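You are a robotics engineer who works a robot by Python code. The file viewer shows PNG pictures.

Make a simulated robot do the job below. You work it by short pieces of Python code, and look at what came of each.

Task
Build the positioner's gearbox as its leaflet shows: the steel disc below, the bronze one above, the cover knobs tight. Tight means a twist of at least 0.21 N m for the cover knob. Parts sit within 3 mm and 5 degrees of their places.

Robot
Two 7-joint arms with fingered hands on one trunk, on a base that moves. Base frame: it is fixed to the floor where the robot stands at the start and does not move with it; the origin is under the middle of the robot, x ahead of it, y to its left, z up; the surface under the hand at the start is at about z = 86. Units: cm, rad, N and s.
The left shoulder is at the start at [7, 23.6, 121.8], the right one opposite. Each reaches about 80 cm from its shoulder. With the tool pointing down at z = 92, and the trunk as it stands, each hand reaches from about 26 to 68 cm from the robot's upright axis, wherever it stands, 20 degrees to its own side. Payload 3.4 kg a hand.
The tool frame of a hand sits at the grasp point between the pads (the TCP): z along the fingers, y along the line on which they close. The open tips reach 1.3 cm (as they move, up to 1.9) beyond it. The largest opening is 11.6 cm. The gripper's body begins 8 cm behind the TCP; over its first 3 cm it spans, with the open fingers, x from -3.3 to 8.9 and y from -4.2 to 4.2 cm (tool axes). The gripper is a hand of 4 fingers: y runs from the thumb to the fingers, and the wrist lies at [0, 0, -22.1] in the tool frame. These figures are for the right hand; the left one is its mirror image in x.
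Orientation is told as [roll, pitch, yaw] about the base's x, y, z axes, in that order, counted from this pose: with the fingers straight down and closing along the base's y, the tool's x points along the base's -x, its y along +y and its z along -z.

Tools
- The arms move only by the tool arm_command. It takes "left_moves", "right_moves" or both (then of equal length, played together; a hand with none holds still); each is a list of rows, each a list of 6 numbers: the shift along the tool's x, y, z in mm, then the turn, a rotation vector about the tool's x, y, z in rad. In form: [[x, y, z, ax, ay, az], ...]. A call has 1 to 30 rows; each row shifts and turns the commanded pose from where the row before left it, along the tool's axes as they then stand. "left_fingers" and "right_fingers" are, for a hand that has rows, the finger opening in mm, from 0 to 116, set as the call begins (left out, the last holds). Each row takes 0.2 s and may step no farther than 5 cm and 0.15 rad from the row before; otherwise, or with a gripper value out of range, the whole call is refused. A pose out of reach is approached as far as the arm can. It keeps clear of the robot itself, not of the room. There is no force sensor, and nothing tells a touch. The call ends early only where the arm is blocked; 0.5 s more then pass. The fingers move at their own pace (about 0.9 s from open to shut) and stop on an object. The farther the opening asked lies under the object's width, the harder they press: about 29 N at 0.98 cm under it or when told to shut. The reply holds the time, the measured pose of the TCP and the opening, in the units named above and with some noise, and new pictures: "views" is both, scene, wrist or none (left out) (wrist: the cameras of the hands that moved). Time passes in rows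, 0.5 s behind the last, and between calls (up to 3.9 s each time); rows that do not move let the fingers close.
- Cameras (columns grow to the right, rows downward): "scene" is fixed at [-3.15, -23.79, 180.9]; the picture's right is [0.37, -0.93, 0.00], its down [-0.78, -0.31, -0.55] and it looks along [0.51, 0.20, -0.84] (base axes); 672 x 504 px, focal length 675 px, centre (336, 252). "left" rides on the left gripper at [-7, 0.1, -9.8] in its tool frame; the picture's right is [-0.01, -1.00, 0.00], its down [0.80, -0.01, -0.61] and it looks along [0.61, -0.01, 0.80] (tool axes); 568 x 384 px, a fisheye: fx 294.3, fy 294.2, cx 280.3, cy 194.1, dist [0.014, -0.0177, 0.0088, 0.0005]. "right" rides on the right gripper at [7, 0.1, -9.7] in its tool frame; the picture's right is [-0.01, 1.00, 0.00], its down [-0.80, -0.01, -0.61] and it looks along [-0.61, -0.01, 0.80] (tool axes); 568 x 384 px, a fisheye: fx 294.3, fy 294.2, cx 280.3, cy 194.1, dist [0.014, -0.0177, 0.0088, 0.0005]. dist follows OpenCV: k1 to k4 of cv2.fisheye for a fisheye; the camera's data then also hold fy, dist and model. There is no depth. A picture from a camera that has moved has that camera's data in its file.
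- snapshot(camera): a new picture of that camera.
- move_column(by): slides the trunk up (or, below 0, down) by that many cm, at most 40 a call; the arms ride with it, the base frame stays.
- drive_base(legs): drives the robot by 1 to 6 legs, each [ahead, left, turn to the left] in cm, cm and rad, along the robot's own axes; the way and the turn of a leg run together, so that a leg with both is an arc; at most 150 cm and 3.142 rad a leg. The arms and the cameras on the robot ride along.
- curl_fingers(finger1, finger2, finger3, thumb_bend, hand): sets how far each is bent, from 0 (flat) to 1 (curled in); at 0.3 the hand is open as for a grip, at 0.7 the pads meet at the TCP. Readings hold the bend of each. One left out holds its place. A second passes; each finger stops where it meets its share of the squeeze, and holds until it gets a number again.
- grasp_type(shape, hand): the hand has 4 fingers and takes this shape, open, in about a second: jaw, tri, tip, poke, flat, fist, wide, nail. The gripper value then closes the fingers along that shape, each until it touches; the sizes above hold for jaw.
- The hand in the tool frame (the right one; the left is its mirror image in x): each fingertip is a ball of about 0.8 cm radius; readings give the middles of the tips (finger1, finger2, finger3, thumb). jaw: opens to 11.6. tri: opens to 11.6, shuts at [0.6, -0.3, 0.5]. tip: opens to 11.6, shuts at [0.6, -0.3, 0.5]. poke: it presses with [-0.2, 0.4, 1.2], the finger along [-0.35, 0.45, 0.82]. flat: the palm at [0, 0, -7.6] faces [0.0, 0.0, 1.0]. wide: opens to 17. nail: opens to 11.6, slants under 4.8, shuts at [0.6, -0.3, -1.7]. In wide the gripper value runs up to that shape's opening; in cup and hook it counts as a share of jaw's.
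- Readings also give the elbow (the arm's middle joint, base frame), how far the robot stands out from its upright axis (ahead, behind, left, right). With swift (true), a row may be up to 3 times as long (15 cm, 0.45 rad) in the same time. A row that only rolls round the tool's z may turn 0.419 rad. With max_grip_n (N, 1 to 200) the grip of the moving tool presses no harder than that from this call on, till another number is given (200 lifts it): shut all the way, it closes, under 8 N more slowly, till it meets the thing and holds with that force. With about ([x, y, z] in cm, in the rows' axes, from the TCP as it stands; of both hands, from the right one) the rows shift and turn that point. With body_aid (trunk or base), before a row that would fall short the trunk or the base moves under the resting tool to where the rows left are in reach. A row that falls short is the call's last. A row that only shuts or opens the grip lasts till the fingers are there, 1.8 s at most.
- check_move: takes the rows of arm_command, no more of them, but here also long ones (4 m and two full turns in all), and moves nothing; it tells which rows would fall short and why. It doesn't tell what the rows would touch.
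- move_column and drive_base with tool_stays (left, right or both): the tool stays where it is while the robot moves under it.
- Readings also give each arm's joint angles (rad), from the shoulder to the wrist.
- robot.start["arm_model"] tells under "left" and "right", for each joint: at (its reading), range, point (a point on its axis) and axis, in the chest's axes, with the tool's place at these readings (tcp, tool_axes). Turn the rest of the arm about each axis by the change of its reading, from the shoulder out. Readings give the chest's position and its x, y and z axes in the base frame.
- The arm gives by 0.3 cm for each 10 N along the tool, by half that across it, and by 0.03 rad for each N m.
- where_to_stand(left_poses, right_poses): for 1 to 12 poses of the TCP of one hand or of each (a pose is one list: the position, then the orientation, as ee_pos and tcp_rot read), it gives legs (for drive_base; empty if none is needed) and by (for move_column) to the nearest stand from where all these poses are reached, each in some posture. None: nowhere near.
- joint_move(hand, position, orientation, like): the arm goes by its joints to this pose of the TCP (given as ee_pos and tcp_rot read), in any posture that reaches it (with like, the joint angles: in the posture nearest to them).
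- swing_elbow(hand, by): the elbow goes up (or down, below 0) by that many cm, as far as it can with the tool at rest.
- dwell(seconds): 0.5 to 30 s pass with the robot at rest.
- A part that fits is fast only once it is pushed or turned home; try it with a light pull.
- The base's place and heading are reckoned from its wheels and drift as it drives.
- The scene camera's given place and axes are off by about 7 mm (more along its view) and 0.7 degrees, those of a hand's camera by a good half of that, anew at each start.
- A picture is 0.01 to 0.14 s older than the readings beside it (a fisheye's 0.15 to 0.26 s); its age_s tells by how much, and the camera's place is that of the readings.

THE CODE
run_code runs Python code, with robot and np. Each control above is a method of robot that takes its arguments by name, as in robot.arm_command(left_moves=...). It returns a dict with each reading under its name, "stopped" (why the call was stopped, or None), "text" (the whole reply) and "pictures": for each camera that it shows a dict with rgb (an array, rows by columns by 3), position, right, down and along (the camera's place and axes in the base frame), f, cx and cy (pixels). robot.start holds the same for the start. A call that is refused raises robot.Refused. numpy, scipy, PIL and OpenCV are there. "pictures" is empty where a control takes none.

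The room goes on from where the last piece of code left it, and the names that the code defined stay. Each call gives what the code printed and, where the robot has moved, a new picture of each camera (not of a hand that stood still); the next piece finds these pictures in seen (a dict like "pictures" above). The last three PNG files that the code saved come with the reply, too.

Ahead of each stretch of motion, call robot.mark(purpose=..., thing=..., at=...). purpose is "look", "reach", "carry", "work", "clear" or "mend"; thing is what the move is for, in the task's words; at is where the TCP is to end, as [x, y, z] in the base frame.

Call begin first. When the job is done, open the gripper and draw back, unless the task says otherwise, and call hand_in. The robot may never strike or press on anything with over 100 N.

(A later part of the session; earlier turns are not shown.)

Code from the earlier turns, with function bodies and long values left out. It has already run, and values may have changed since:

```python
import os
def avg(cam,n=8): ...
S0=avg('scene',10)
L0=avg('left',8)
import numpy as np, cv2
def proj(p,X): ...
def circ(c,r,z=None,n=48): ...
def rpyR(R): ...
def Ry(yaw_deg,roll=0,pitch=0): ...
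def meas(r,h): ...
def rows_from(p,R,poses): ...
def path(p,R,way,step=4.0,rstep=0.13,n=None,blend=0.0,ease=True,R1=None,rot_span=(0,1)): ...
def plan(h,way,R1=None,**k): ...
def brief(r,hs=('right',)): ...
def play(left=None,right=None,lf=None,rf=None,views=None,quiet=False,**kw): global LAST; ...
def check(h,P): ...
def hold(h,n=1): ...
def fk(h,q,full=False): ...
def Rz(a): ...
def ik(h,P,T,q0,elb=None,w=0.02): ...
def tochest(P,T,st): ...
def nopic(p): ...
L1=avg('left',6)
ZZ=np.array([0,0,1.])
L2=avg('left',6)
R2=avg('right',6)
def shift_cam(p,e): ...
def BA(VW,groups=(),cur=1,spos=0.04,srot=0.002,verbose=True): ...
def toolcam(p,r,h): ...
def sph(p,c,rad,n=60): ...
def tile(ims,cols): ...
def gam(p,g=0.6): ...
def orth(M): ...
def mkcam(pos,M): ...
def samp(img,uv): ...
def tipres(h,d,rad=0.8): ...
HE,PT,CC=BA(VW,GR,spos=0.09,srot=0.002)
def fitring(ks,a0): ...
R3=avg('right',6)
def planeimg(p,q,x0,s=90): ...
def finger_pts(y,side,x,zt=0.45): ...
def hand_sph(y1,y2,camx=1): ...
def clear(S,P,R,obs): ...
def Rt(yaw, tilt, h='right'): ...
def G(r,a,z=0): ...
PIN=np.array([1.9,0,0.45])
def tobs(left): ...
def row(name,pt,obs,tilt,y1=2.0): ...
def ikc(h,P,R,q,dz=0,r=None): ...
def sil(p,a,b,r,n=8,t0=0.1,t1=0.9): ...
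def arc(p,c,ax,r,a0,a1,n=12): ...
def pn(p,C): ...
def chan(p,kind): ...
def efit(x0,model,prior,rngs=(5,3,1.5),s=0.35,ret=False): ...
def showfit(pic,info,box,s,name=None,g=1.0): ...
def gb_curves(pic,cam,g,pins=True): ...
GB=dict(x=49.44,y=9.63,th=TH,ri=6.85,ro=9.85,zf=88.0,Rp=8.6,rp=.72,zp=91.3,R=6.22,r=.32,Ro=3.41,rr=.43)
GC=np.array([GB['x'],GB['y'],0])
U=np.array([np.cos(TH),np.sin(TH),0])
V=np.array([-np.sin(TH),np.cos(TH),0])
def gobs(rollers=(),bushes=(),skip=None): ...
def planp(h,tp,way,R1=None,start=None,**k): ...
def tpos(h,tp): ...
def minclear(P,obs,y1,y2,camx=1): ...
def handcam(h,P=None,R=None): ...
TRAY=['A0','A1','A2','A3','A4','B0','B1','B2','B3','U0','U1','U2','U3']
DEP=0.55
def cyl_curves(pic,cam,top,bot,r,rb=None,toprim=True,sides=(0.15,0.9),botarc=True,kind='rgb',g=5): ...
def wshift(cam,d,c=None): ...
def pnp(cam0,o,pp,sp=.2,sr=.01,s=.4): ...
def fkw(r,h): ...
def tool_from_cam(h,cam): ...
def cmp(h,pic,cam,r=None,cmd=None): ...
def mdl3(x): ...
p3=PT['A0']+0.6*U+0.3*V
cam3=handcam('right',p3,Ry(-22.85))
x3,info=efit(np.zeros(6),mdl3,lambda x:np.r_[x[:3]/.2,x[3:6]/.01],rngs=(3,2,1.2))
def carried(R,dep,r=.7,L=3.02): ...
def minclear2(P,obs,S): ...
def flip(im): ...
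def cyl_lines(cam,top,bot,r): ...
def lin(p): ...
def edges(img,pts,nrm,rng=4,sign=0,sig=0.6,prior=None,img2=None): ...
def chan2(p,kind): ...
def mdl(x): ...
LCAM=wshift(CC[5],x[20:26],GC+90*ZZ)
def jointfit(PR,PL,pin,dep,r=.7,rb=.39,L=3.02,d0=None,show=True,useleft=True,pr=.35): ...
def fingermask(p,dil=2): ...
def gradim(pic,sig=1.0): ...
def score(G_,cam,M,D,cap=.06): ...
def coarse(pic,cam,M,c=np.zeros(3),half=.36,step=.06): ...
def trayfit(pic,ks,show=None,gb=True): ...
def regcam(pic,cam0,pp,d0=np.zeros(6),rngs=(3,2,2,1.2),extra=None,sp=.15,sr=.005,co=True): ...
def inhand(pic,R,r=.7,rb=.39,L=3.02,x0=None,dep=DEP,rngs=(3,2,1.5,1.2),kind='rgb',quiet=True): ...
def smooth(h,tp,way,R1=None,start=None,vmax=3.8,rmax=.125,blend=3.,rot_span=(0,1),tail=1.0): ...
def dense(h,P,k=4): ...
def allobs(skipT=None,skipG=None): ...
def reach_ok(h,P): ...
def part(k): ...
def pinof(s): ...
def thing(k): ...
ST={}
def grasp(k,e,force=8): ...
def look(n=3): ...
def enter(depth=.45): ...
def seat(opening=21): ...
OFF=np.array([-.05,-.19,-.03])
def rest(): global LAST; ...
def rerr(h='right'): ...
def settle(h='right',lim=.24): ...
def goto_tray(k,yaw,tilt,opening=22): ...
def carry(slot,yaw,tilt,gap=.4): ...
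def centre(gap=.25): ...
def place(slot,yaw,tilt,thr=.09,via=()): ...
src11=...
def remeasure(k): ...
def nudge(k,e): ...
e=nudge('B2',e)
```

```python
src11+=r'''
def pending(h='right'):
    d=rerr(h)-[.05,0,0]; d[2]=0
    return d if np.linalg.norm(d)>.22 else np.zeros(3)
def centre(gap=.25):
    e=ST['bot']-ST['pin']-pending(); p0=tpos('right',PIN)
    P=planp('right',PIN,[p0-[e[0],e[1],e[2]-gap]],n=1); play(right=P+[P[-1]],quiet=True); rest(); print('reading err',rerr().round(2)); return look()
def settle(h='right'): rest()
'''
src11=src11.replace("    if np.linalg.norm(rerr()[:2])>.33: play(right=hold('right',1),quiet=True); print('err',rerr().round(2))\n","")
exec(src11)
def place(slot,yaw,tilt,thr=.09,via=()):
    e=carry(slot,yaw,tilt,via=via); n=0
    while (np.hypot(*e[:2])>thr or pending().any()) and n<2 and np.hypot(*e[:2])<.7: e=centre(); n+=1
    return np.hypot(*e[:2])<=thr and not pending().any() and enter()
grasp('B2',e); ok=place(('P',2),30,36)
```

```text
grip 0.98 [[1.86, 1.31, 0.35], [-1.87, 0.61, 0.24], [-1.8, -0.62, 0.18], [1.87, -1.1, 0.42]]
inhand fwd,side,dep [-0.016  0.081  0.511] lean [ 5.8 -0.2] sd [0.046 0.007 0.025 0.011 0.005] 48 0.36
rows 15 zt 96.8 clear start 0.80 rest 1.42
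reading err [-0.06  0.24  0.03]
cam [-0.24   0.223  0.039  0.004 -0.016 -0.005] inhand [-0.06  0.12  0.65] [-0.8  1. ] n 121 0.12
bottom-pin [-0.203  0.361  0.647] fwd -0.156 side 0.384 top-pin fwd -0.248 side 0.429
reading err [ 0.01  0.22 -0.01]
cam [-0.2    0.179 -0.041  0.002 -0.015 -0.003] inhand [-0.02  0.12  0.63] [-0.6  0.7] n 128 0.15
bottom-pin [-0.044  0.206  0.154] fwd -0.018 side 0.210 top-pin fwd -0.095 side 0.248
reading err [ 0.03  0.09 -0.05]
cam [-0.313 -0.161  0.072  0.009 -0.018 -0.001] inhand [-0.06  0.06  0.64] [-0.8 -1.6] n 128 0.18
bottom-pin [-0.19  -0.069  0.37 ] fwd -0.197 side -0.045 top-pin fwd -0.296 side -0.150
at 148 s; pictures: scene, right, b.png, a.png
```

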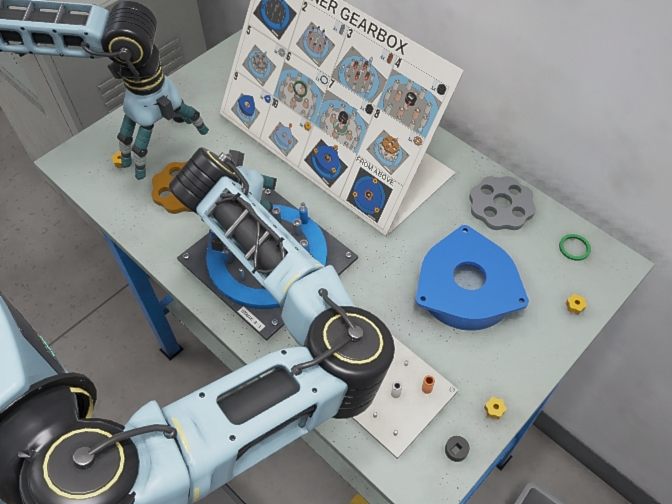

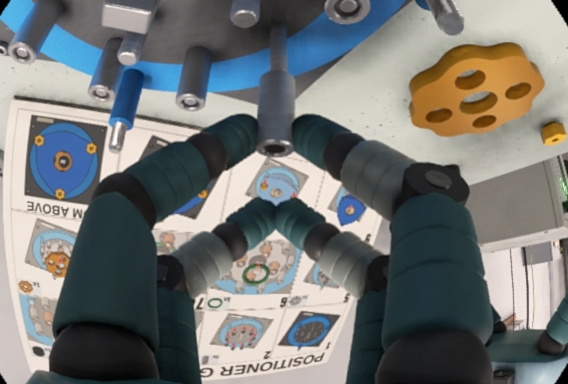

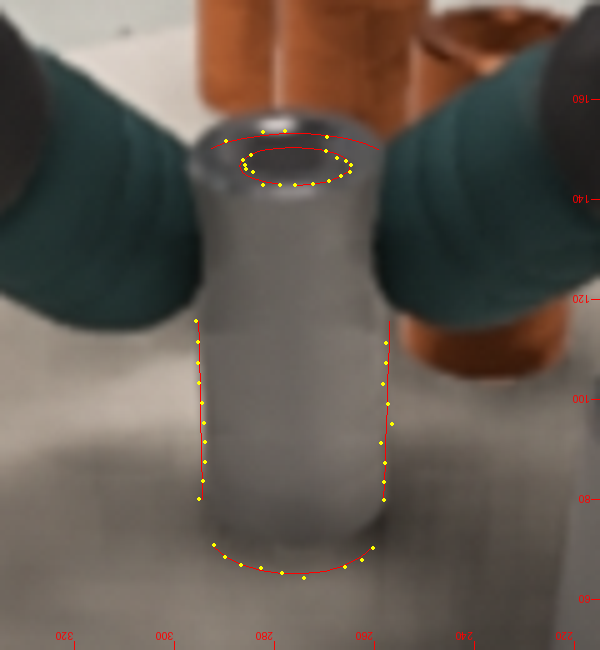

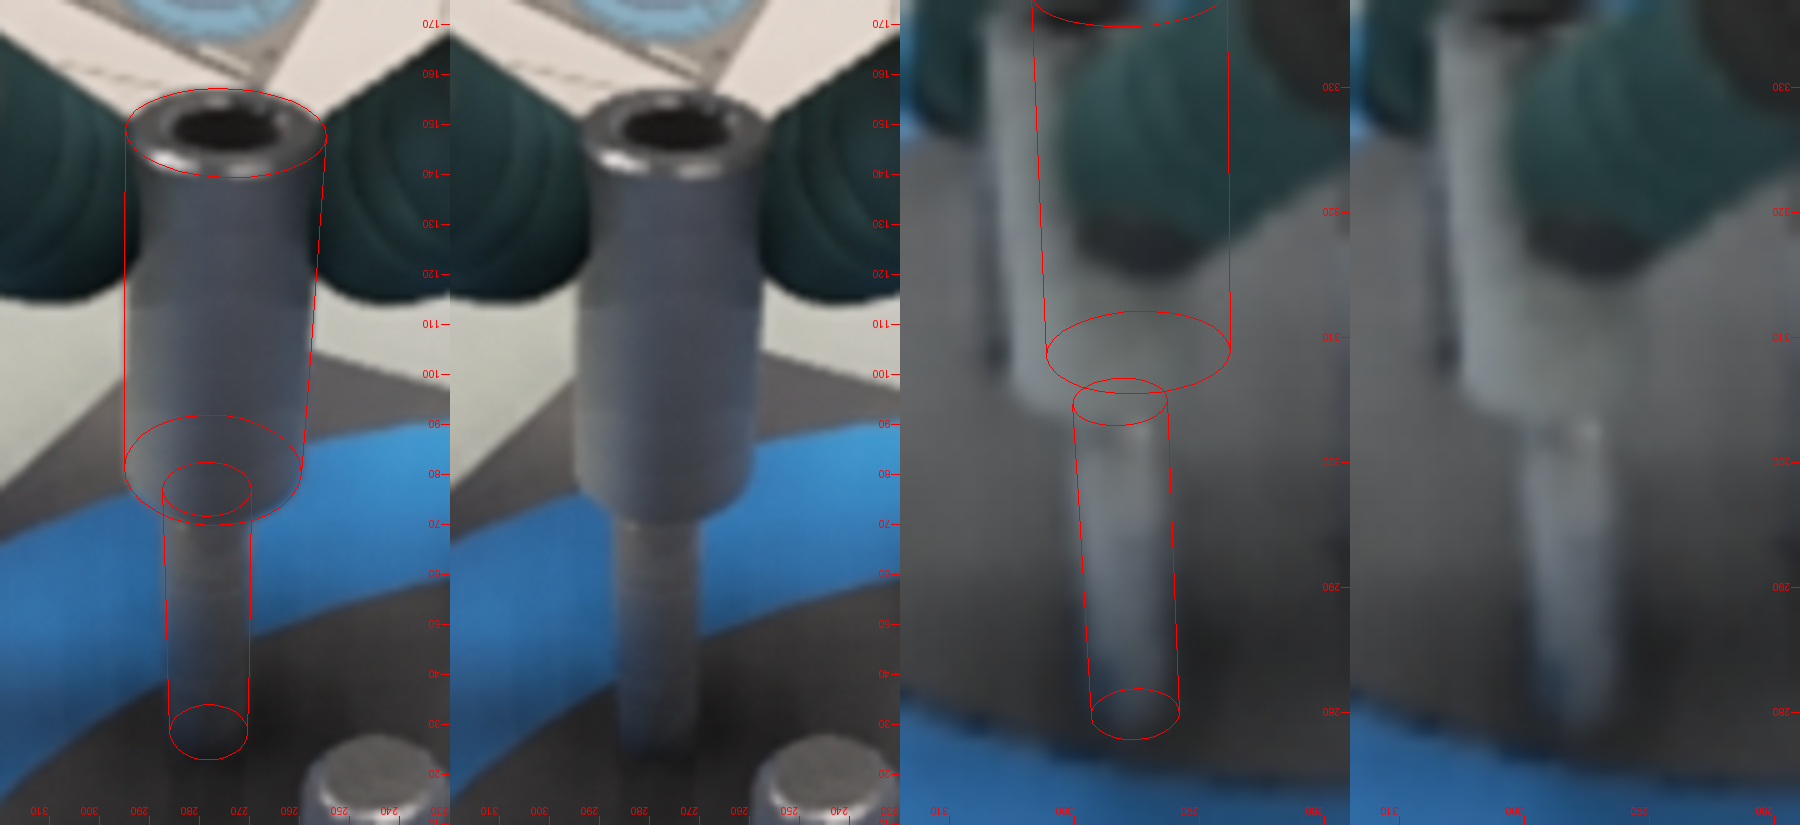

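```python
gb0=gb_curves
PL_uv={k:np.array([(PT[k]-GC)@U,(PT[k]-GC)@V]) for k in('cFL','cFR','cNL','cNR')}; print(PL_uv)
GB.update(pf=10.37,pn=-10.33,pl=10.82,pr=-10.78,zpl=86.69)
def visible(cam,C,g,skip=None):
    """mask of the points of C not hidden by the upright parts"""
    o=np.asarray(cam['position']); cy=[]
    for i in range(9): cy.append((('P',i),G(g['R'],40*i-10),.7 if i in g.get('rollers',()) else g['r'],91.15))
    for i in range(4): cy.append((('O',i),G(g['Ro'],90*i),.78 if i in g.get('bushes',()) else g['rr'],91.15))
    for i in range(3): cy+=[(('T',i),G(g['Rp'],120*i),g['rp'],91.3),(('T',i),G(g['Rp'],120*i),.35,92.8)]
    cy.append((('S',0),GC,.85,92.5)); ok=np.ones(len(C),bool); D=C-o
    for nm,c,r,zt in cy:
        if nm==skip: continue
        t=((c[:2]-o[:2])@D[:,:2].T)/(D[:,:2]**2).sum(1); Q=o+D*t[:,None]; d=np.linalg.norm(Q[:,:2]-c[:2],axis=1); m=r+.09
        t2=np.minimum(t+np.sqrt(np.maximum(m*m-d*d,0))/np.linalg.norm(D[:,:2],axis=1),1)
        ok&=~((d<m)&(t>0)&(t<1)&(o[2]+D[:,2]*t2<zt+.05))
    return ok
_vis={}
def gb_curves(pic,cam,g,pins=True):
    M=[]; c=GC; zf=g['zf']
    def add(C,kind,gm,skip=None): M.append([pic,cam,C,kind,0,gm,skip])
    add(circ(c,g['ri'],zf,110),'blue',12); add(arc(cam,c+zf*ZZ,ZZ,g['ro'],100,260,60),'blue',12); add(arc(cam,c+zf*ZZ,ZZ,g['ro'],-55,55,30),'grey',8)
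    if pins:
        for i in range(3):
            for C in sil(cam,G(g['Rp'],120*i,zf),G(g['Rp'],120*i,g['zp']),g['rp'],8,.15,.85): add(C,'rgb',15,('T',i))
        for nm,n,Rr,a0,da,full,r0,r1,rb in(('P',9,g['R'],-10,40,g.get('rollers',()),g['r'],.7,.39),('O',4,g['Ro'],0,90,g.get('bushes',()),g['rr'],.78,.486)):
            for i in range(n):
                r=r1 if i in full else r0; b=G(Rr,a0+da*i,zf); t=b+(g.get('zr',91.15)-zf if i in full else 91.07-zf)*ZZ
                if np.linalg.norm(t-cam['position'])<4: continue
                for C in sil(cam,b,t,r,6,.1,.9): add(C,'rgb',8,(nm,i))
                if (nm,i)!=g.get('target'): add(arc(cam,t-.04*ZZ,ZZ,r-.02,125,235,6),'rgb',8,(nm,i))
        o=np.asarray(cam['position'])-c; zp=g['zpl']; t=np.linspace(.03,.97,24)[:,None]; P=lambda a,b:c+a*U+b*V+zp*ZZ
        for A,B,far in((P(g['pf'],g['pl']),P(g['pf'],g['pr']),o@U<g['pf']),(P(g['pn'],g['pl']),P(g['pn'],g['pr']),o@U>g['pn']),(P(g['pf'],g['pl']),P(g['pn'],g['pl']),o@V<g['pl']),(P(g['pf'],g['pr']),P(g['pn'],g['pr']),o@V>g['pr'])):
            C=A+(B-A)*t
            if far: add(C,'rgb',14,'plate')
    key=(id(pic),pins,len(g.get('rollers',())),len(g.get('bushes',())),tuple(np.round(pic['position'],2)),len(M))
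    if key not in _vis:
        _vis[key]=[]
        for m in M:
            ok=visible(cam,m[2],g,m[6])
            if m[6]=='plate':
                o=np.asarray(cam['position']); Q=o+(m[2]-o)*((o[2]-zf)/(o[2]-g['zpl'])); ok&=np.linalg.norm(Q[:,:2]-c[:2],axis=1)>g['ro']+.25
            _vis[key].append(ok)
    return [(m[0],m[1],m[2],m[3],m[4],np.where(ok,m[5],1e9)) for m,ok in zip(M,_vis[key])]
def score(G_,cam,M,D,cap=.06):
    keep=[np.broadcast_to(np.asarray(m[5])<1e8,len(m[2])) for m in M]
    X=np.concatenate([m[2][k] for m,k in zip(M,keep)]); N=np.concatenate([pn(m[1],m[2])[1][k] for m,k in zip(M,keep)]); h,w=G_[0].shape[:2]
    uv=proj(cam,X[None]+D[:,None]); i=np.clip(uv[...,1].astype(int),0,h-1); j=np.clip(uv[...,0].astype(int),0,w-1)
    ok=(uv[...,0]>2)&(uv[...,0]<w-2)&(uv[...,1]>2)&(uv[...,1]<h-2)
    g=np.linalg.norm(G_[0][i,j]*N[None,:,0,None]+G_[1][i,j]*N[None,:,1,None],axis=-1)
    return (np.minimum(g,cap)*ok).sum(1)
# plate edges from the early, well registered views
ks3=['pf','pn','pl','pr']
vg=[(L0,CC[1]),(L1,CC[3]),(L2,LCAM),(R2,CC[6]),(R3,wshift(cam3,x3,p3)),(S0,CC[0])]
x,info=efit([GB[k] for k in ks3],lambda x:sum([gb_curves(p,c,dict(GB,**dict(zip(ks3,x)))) for p,c in vg],[]),lambda x:np.zeros(0),rngs=(2,1.5,1.2)); print(x.round(3),info['sd'].round(3),info['med']); GB.update(zip(ks3,x))
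PR=avg('right',5); PL=avg('left',4)
xr,ir,camr=regcam(PR,handcam('right'),tpos('right',PIN),np.r_[OFF,0,0,0]); print(xr.round(3),ir['sd'].round(3),ir['n'],ir['med'])
flip(showfit(PR,ir,(0,0,568,170),3)).save('b.png')
ST['x']=np.r_[OFF,0,0,0]; e=look()
```

```text
{'cFL': array([10.36301742, 10.79923061]), 'cFR': array([ 10.31070254, -10.75203386]), 'cNL': array([-10.32434706,  10.82001664]), 'cNR': array([-10.40474136, -10.77158002])}
[ 10.458 -10.419  10.818 -10.848] [0.011 0.011 0.016 0.013] 0.1999999999996869
[-0.117 -0.107 -0.111  0.002 -0.015  0.008] [0.011 0.006 0.011 0.001 0.001 0.001] 128 0.2571604141025794
cam [-0.092 -0.115 -0.131  0.003 -0.016  0.007] inhand [-0.    0.05  0.61] [-0.3 -1.8] n 216 0.23
bottom-pin [ 0.063 -0.029  0.139] fwd 0.058 side -0.037 top-pin fwd -0.005 side -0.133
at 148 s; pictures: b.png, a.png
```

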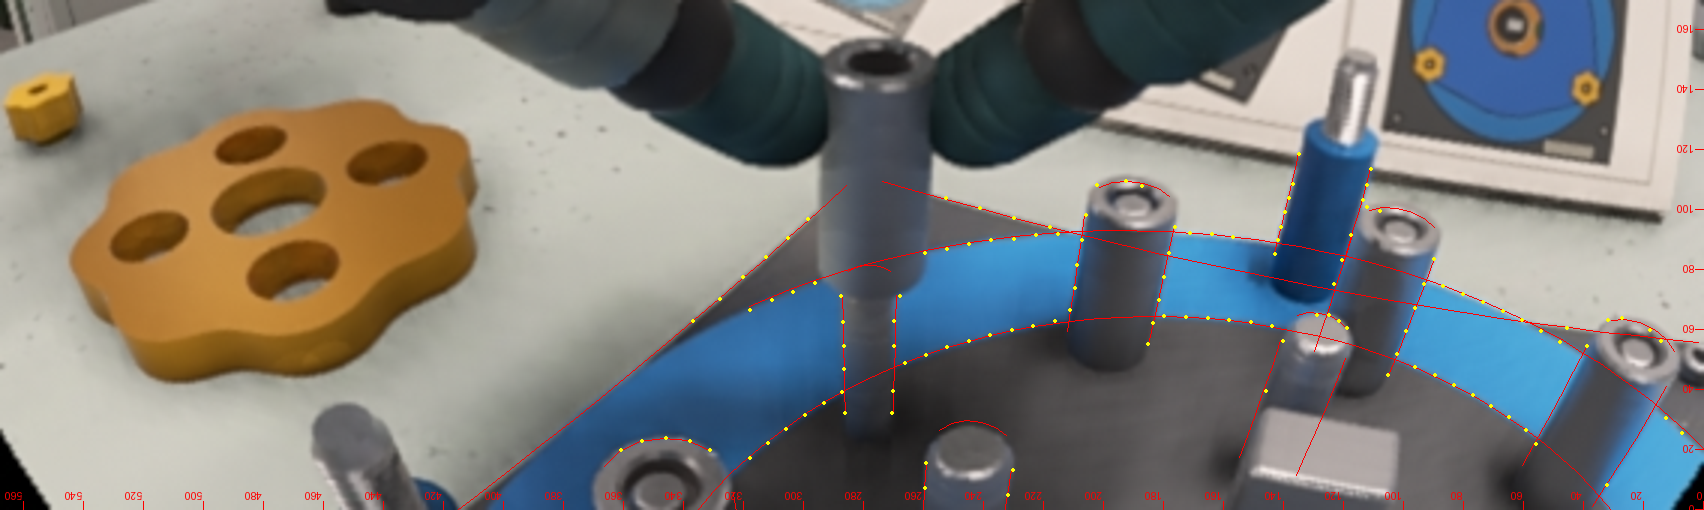

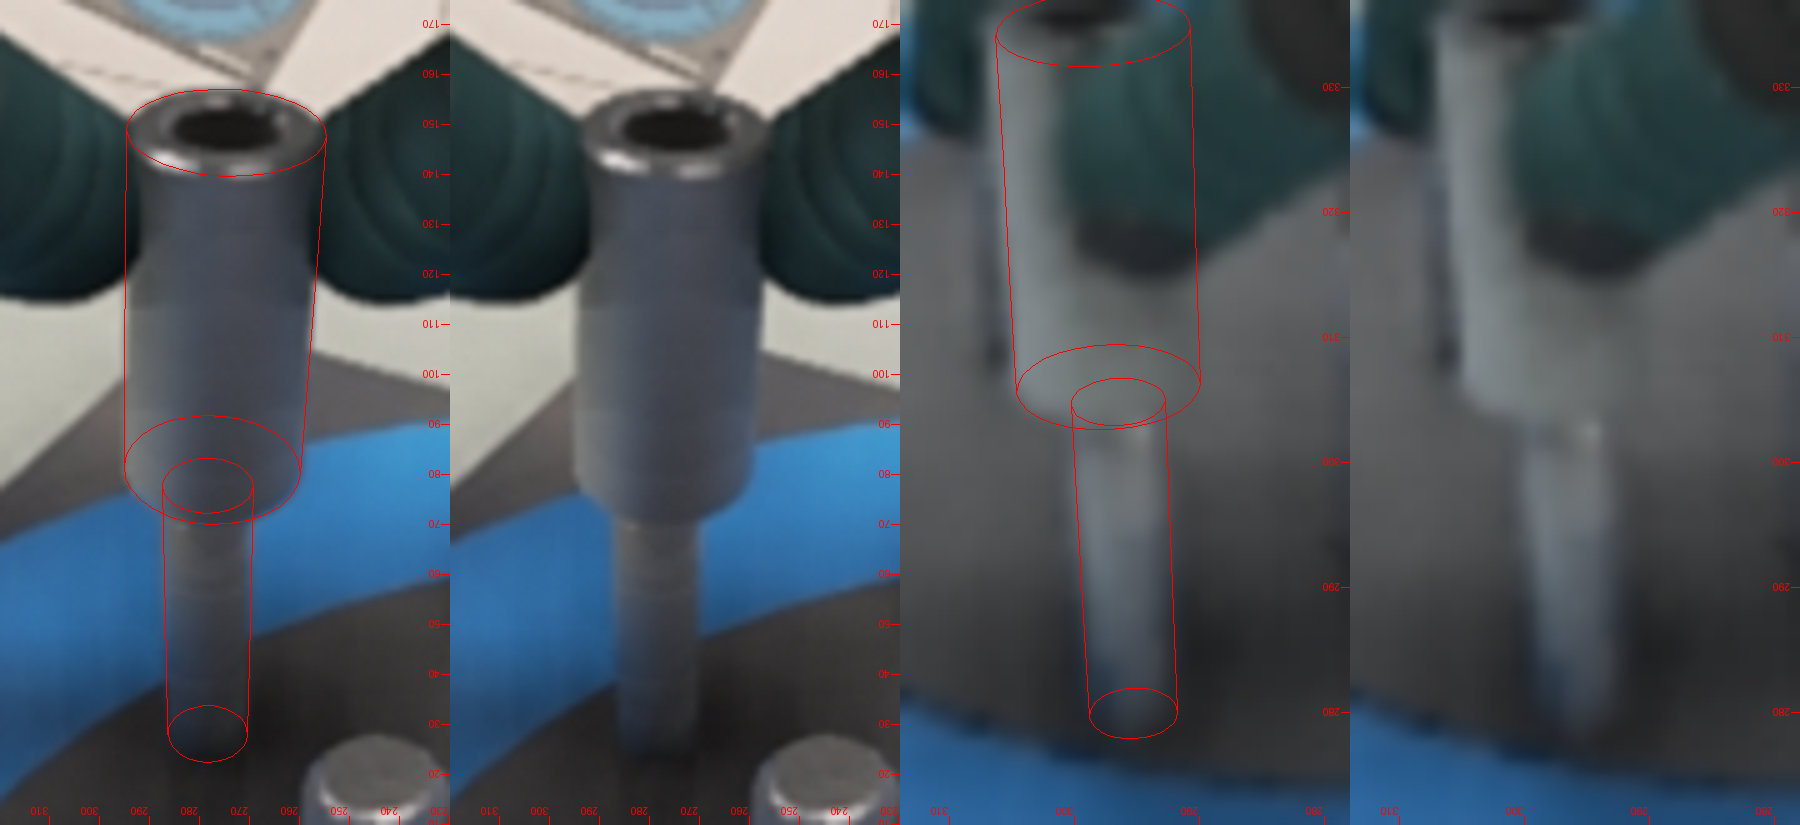

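```python
def enter(depth=.45):
    e=ST['bot']-ST['pin']; p0=tpos('right',PIN); p1=p0-[e[0],e[1],0]; dep0=ST['dep']
    P=planp('right',PIN,[p1-max(0,min(.12,e[2]-.22))*ZZ],n=1); P+=[P[-1]]*(1 if e[2]<.2 else 0); P+=planp('right',PIN,[p1-(e[2]+depth)*ZZ],n=3,ease=False,start=P[-1])
    play(right=P+[P[-1]]*2,quiet=True); e=look(); ok=e[2]<-.25 and ST['dep']-dep0<.17; print('entered',ok); return ok
ok=enter()
if ok:
    os.replace('a.png','b.png'); seat(); e=goto_tray('B3',20,36)
```

```text
cam [-0.099 -0.18  -0.099  0.002 -0.014  0.008] inhand [-0.01  0.06  0.62] [-1.  -2.9] n 215 0.22
bottom-pin [ 0.005 -0.014 -0.407] fwd 0.003 side -0.015 top-pin fwd -0.093 side -0.169
entered True
release 0.25 above the seat, clear 0.80
rows 15 clear start 0.29 mid 0.71 end 0.40
err [-0.08 -0.35 -0.11]
trayfit [ 0.01 -0.49 -0.09] [-0.022 -0.46  -0.104 -0.003 -0.004 -0.003] 156 0.22
pinch error [ 0.03 -0.27 -0.07] reading err [-0.06 -0.25 -0.15]
at 156 s; pictures: scene, right, b.png, c.png, a.png
```

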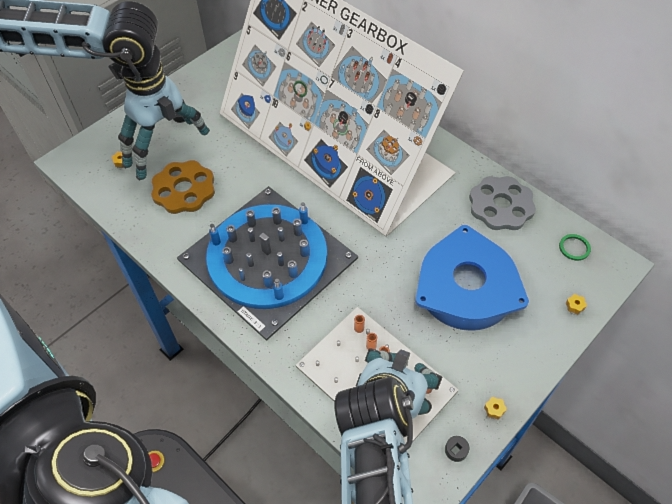

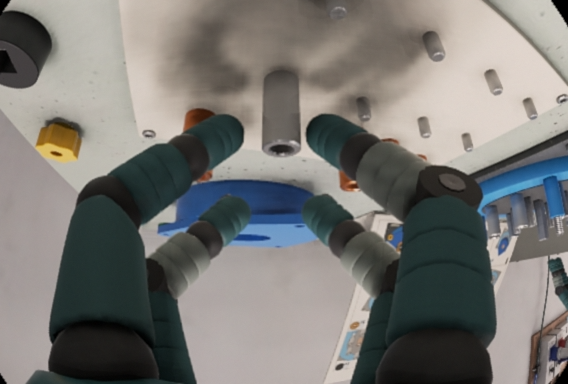

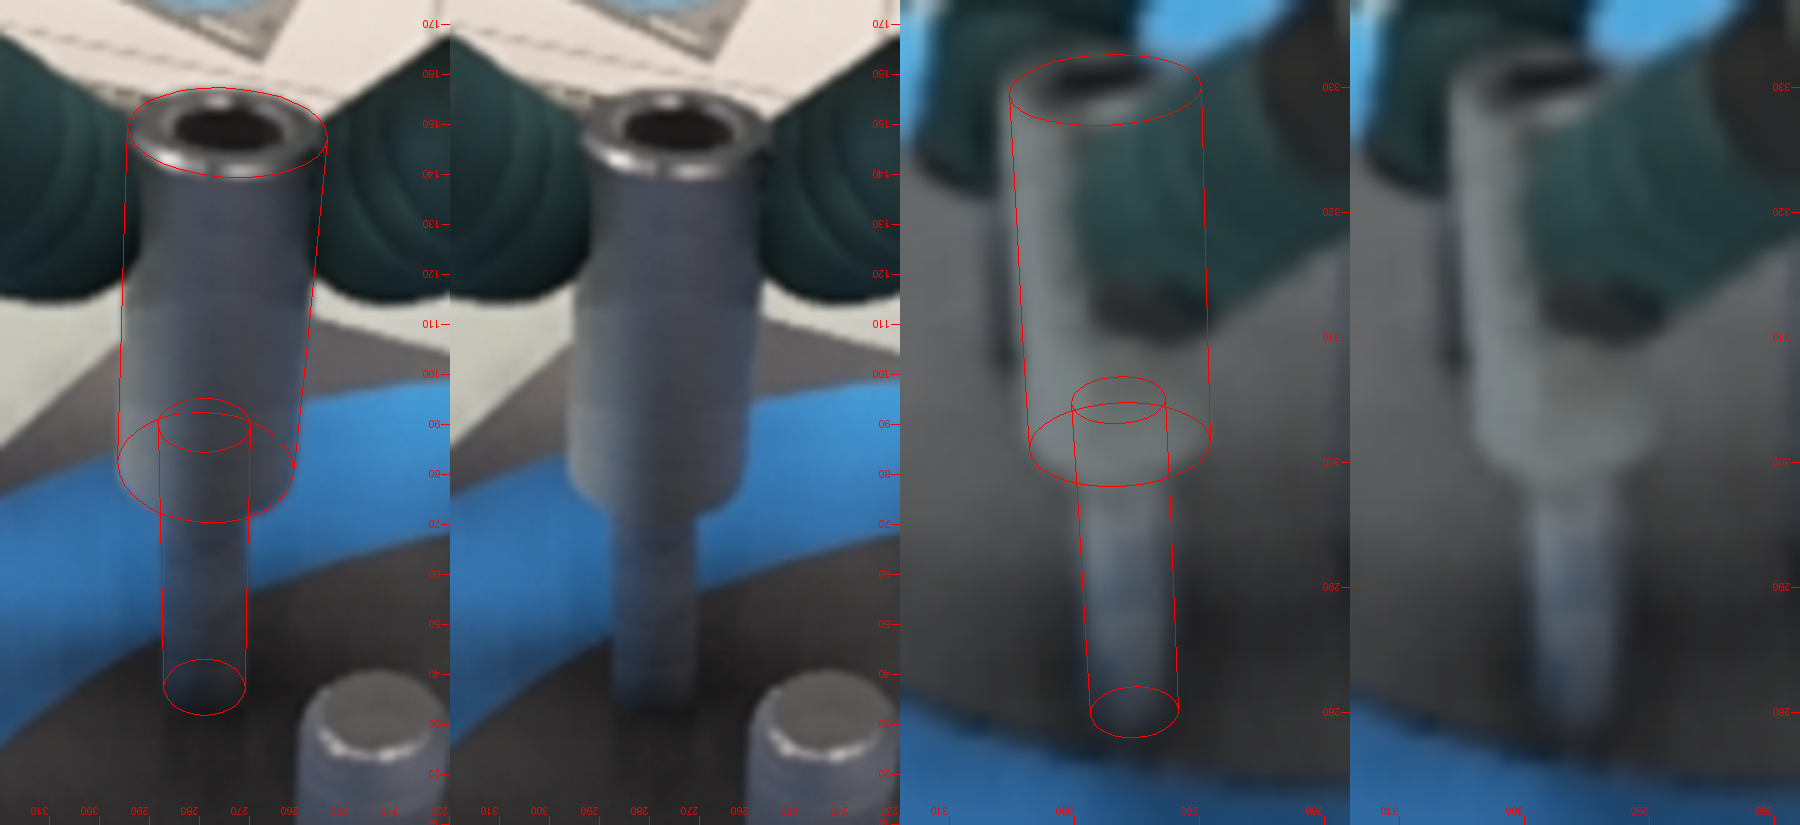

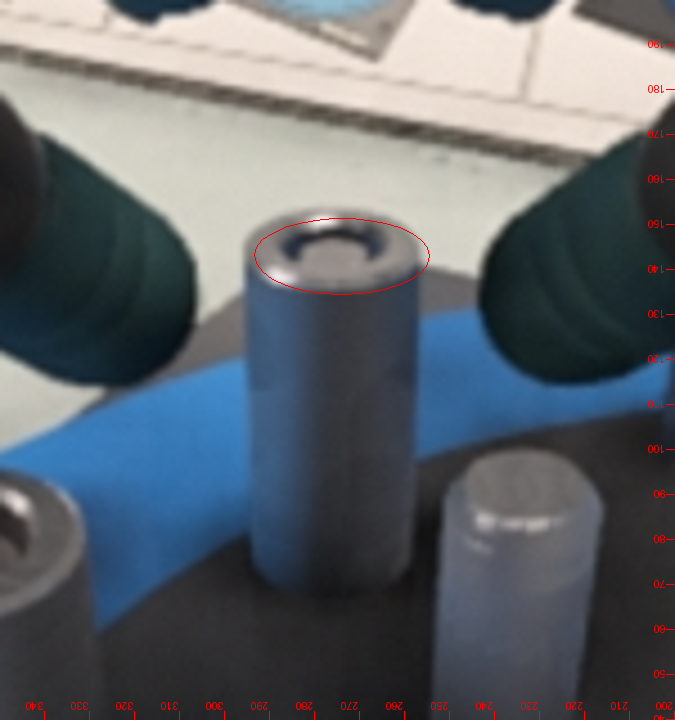

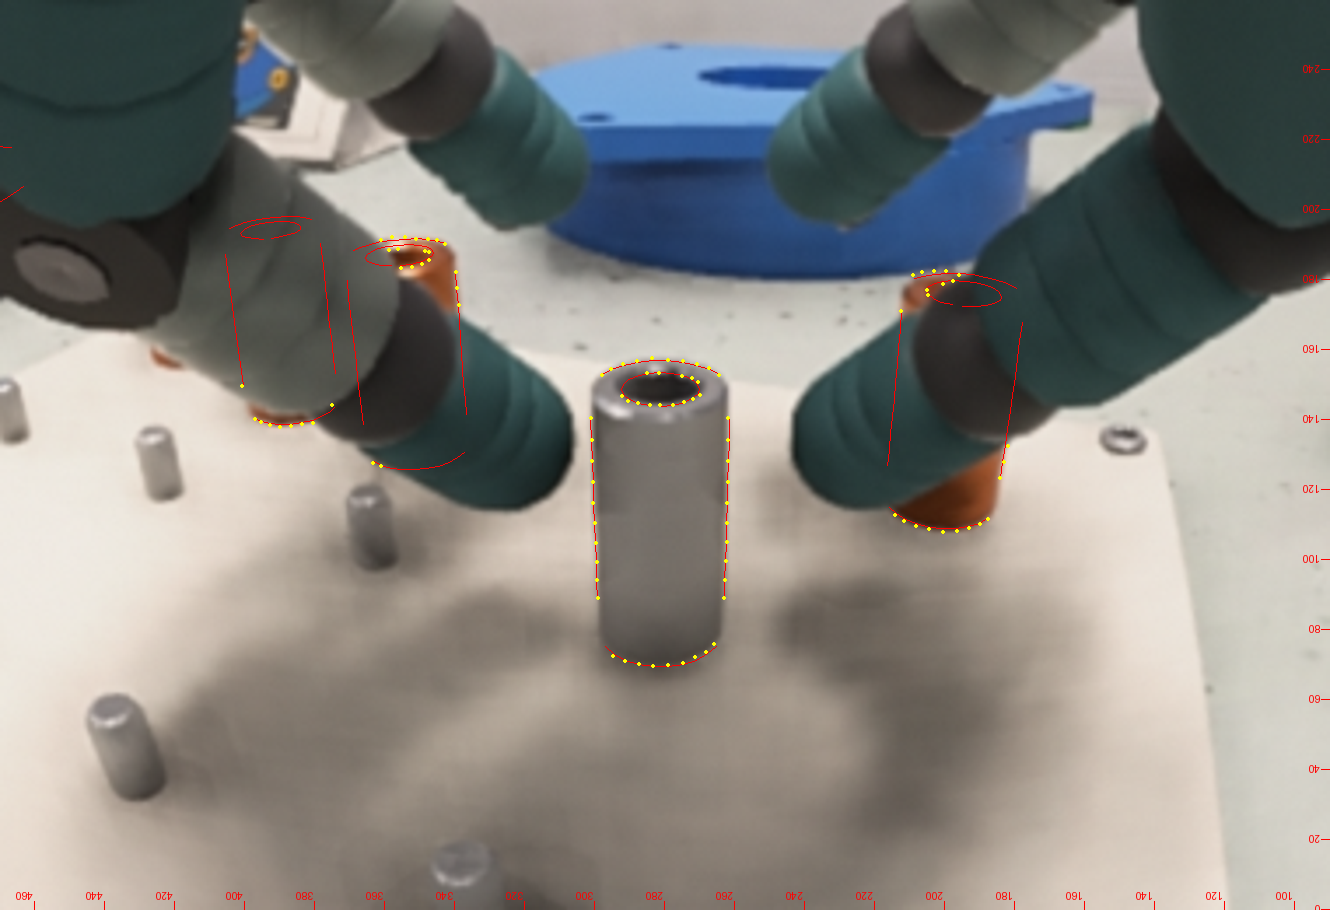

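```python
def pick(k,e):
    if pending().any(): e=nudge(k,e-.5*pending())
    assert np.hypot(*e[:2])<.4
    if pending().any(): e=e*0 if np.hypot(*e[:2])<.17 else nudge(k,e)
    grasp(k,e if np.hypot(*e[:2])>.08 else e*0)
pick('B3',e); ok=place(('P',5),10,36,via=[(39.5,-6)])
```

```text
reading err [-0.03  0.   -0.09]
trayfit [-0.17 -0.25 -0.03] [-0.172 -0.189 -0.078 -0.004 -0.004 -0.005] 148 0.22
pinch error [-0.2   0.14 -0.05]
grip 0.77 [[1.82, 1.39, 0.5], [-1.9, 0.61, 0.19], [-1.87, -0.82, 0.31], [1.92, -1.11, 0.45]]
inhand fwd,side,dep [-0.007  0.143  0.645] lean [0.  1.4] sd [0.03  0.004 0.015 0.008 0.003] 53 0.12
rows 14 zt 96.8 clear start 1.74 rest 1.22
reading err [-0.   -0.02 -0.24]
cam [-0.069 -0.141 -0.173 -0.001 -0.003  0.01 ] inhand [-0.06  0.18  0.65] [-1.9  0.7] n 312 0.2
bottom-pin [-0.014  0.033  0.305] fwd -0.021 side 0.029 top-pin fwd -0.133 side 0.069
cam [-0.035 -0.13  -0.088 -0.004  0.001 -0.   ] inhand [0.01 0.17 0.63] [-1.   0.5] n 287 0.19
bottom-pin [ 0.053  0.003 -0.392] fwd 0.051 side 0.014 top-pin fwd -0.000 side 0.052
entered True
at 166 s; pictures: scene, right, b.png, a.png
```

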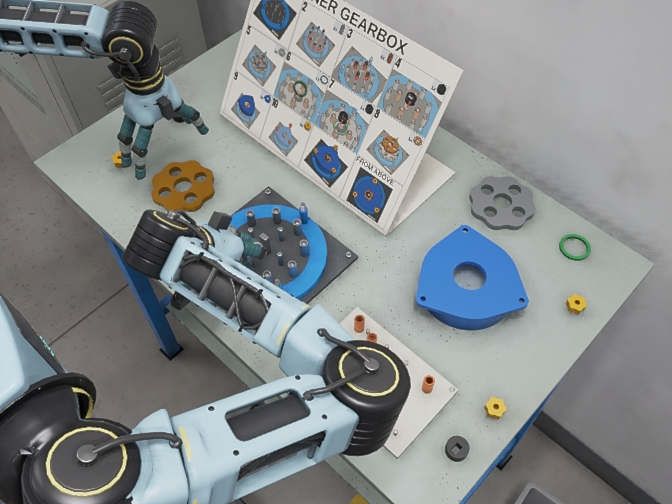

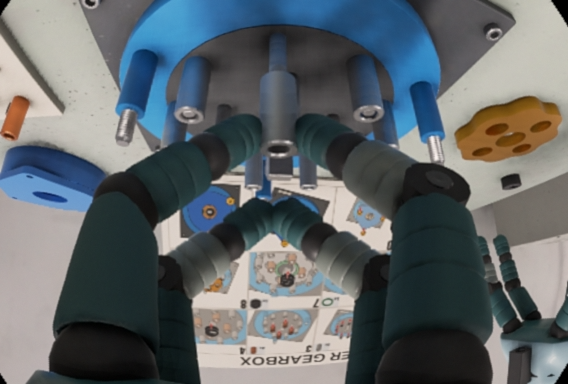

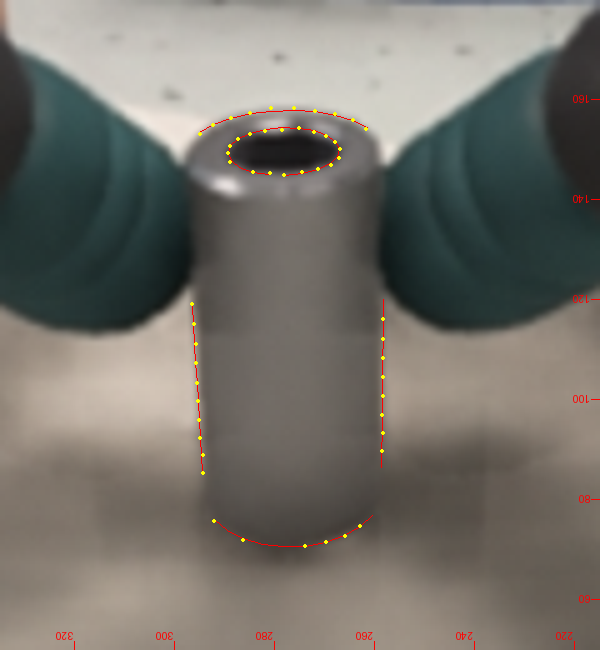

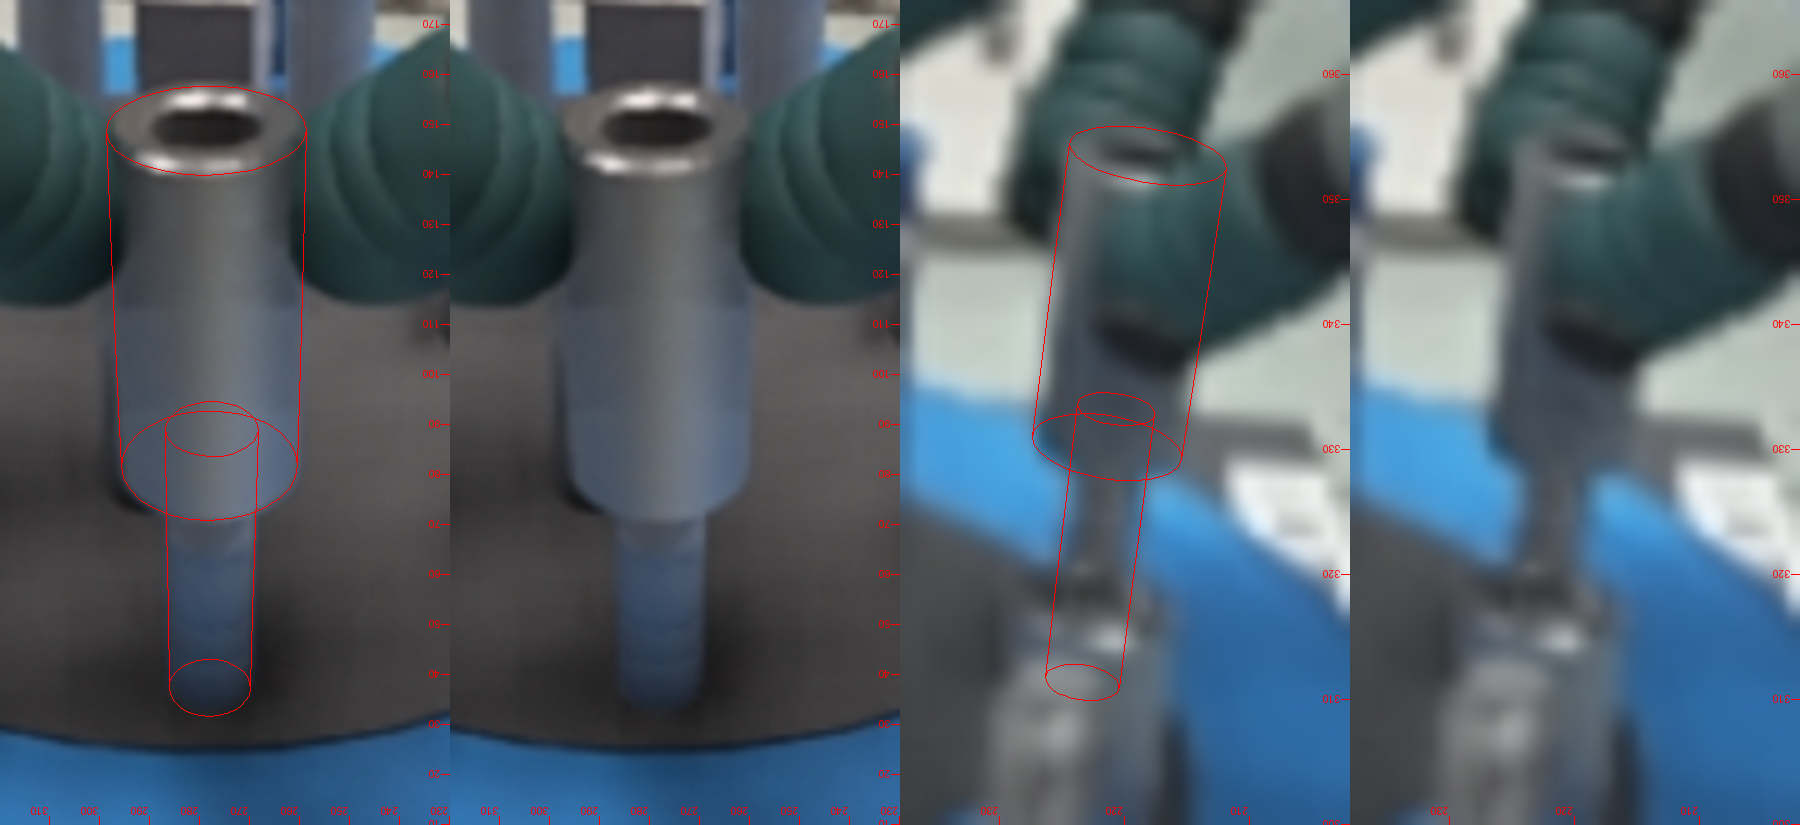

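```python
seat()
yaws=np.arange(-30,121,10); print(' '*6,' '.join('%5d'%y for y in yaws))
for tilt in(36,42):
    print(tilt)
    for i,b in((3,[]),(1,[3]),(2,[3,1]),(0,[3,1,2])): row('O%d'%i,G(3.4,90*i,91.12-.6+.55),gobs(range(9),b,skip=('O',i)),tilt,1.9)
    left=['U0','U1','U2','U3']
    for k in list(left):
        left.remove(k); row(k,PT[k]-0.6*ZZ,tobs(left)+[[55.55,-22.46,7.4,89.9]],tilt,2.0)
```

```text
release 0.25 above the seat, clear 0.77
         -30   -20   -10     0    10    20    30    40    50    60    70    80    90   100   110   120
36
O3     -0.94 -1.19 -1.26 -0.75 -0.74 -0.68 -0.40 -0.14  0.00  0.00  0.00  0.00  0.02  0.00 -0.05  0.00
O1     -0.26  0.04 -0.34 -0.75 -1.26 -1.19 -0.94 -0.51 -0.32 -0.01  0.32  0.62  0.93  0.62  0.32 -0.01
O2     -0.13  0.00  0.00  0.00 -0.19 -0.31 -0.25 -0.02  0.04  0.31 -0.02 -0.39 -0.89 -1.11 -1.09 -1.08
O0     -0.16  0.15  0.48  0.82  0.53  0.36  0.31 -0.17 -0.71 -1.08 -1.09 -1.11 -0.89 -0.39 -0.43 -0.29
U0     -0.12 -0.54 -0.80 -0.80 -0.54 -0.29  0.08  0.52  0.99  1.44  1.86  1.82  1.39  0.94  0.47  0.04
U1     -0.40 -0.73 -1.07 -1.11 -0.93 -0.80 -0.47 -0.12  0.29  0.71  1.09  1.43  1.21  0.84  0.43  0.02
U2      2.00  2.00  2.00  2.00  2.00  1.82  1.66  1.80  2.00  2.00  2.00  2.00  2.00  2.00  2.00  2.00
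U3      2.00  2.00  2.00  2.00  2.00  2.00  2.00  2.00  2.00  2.00  2.00  2.00  2.00  2.00  2.00  2.00
42
O3     -1.06 -1.30 -1.17 -0.77 -0.77 -0.72 -0.48 -0.22  0.11  0.31  0.21 -0.03 -0.08 -0.15 -0.27  0.18
O1     -0.24  0.07 -0.28 -0.71 -1.17 -1.30 -1.06 -0.53 -0.30  0.02  0.11  0.61  0.91  0.61  0.32  0.02
O2     -0.22  0.09  0.21 -0.11 -0.27 -0.37 -0.27 -0.00  0.31  0.21 -0.12 -0.42 -0.79 -1.19 -1.19 -1.19
O0     -0.16  0.18  0.42  0.75  0.42  0.22  0.21 -0.32 -0.90 -1.19 -1.19 -1.19 -0.79 -0.42 -0.58 -0.58
U0     -0.07 -0.50 -0.82 -0.87 -0.61 -0.42 -0.08  0.36  0.85  1.34  1.78  1.73  1.29  0.80  0.31 -0.13
U1     -0.40 -0.70 -1.05 -1.14 -0.96 -0.88 -0.59 -0.23  0.19  0.62  1.03  1.39  1.15  0.76  0.33 -0.09
U2      2.00  2.00  2.00  2.00  2.00  1.69  1.44  1.50  1.85  2.00  2.00  2.00  2.00  2.00  2.00  2.00
U3      2.00  2.00  2.00  2.00  2.00  2.00  2.00  2.00  2.00  2.00  2.00  2.00  2.00  2.00  2.00  2.00
at 168 s; pictures: scene, right, c.png
```

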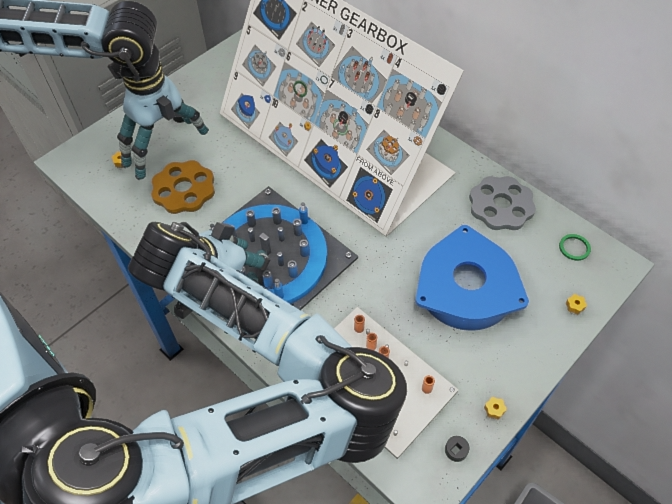

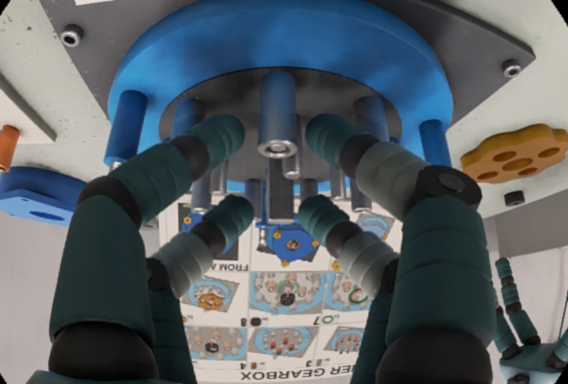

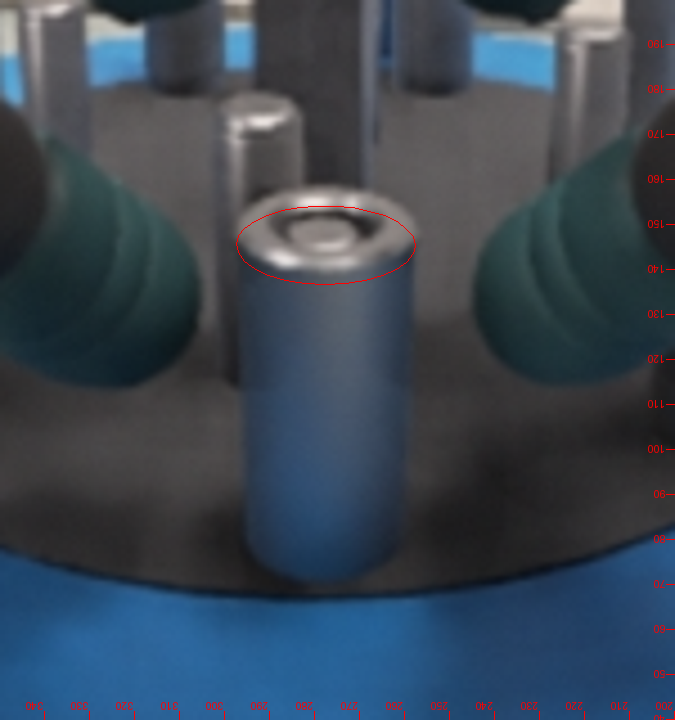

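```python
e=goto_tray('U0',72,41,opening=27)
```

```text
rows 14 clear start 0.43 mid 0.87 end 0.57
err [ 0.21 -0.07 -0.05]
trayfit [-0.17 -0.19  0.03] [-0.01   0.014 -0.082  0.001 -0.001 -0.001] 131 0.22
pinch error [ 0.04  0.2  -0.05] reading err [ 0.14  0.37 -0.  ]
at 174 s; pictures: scene, right, a.png
```

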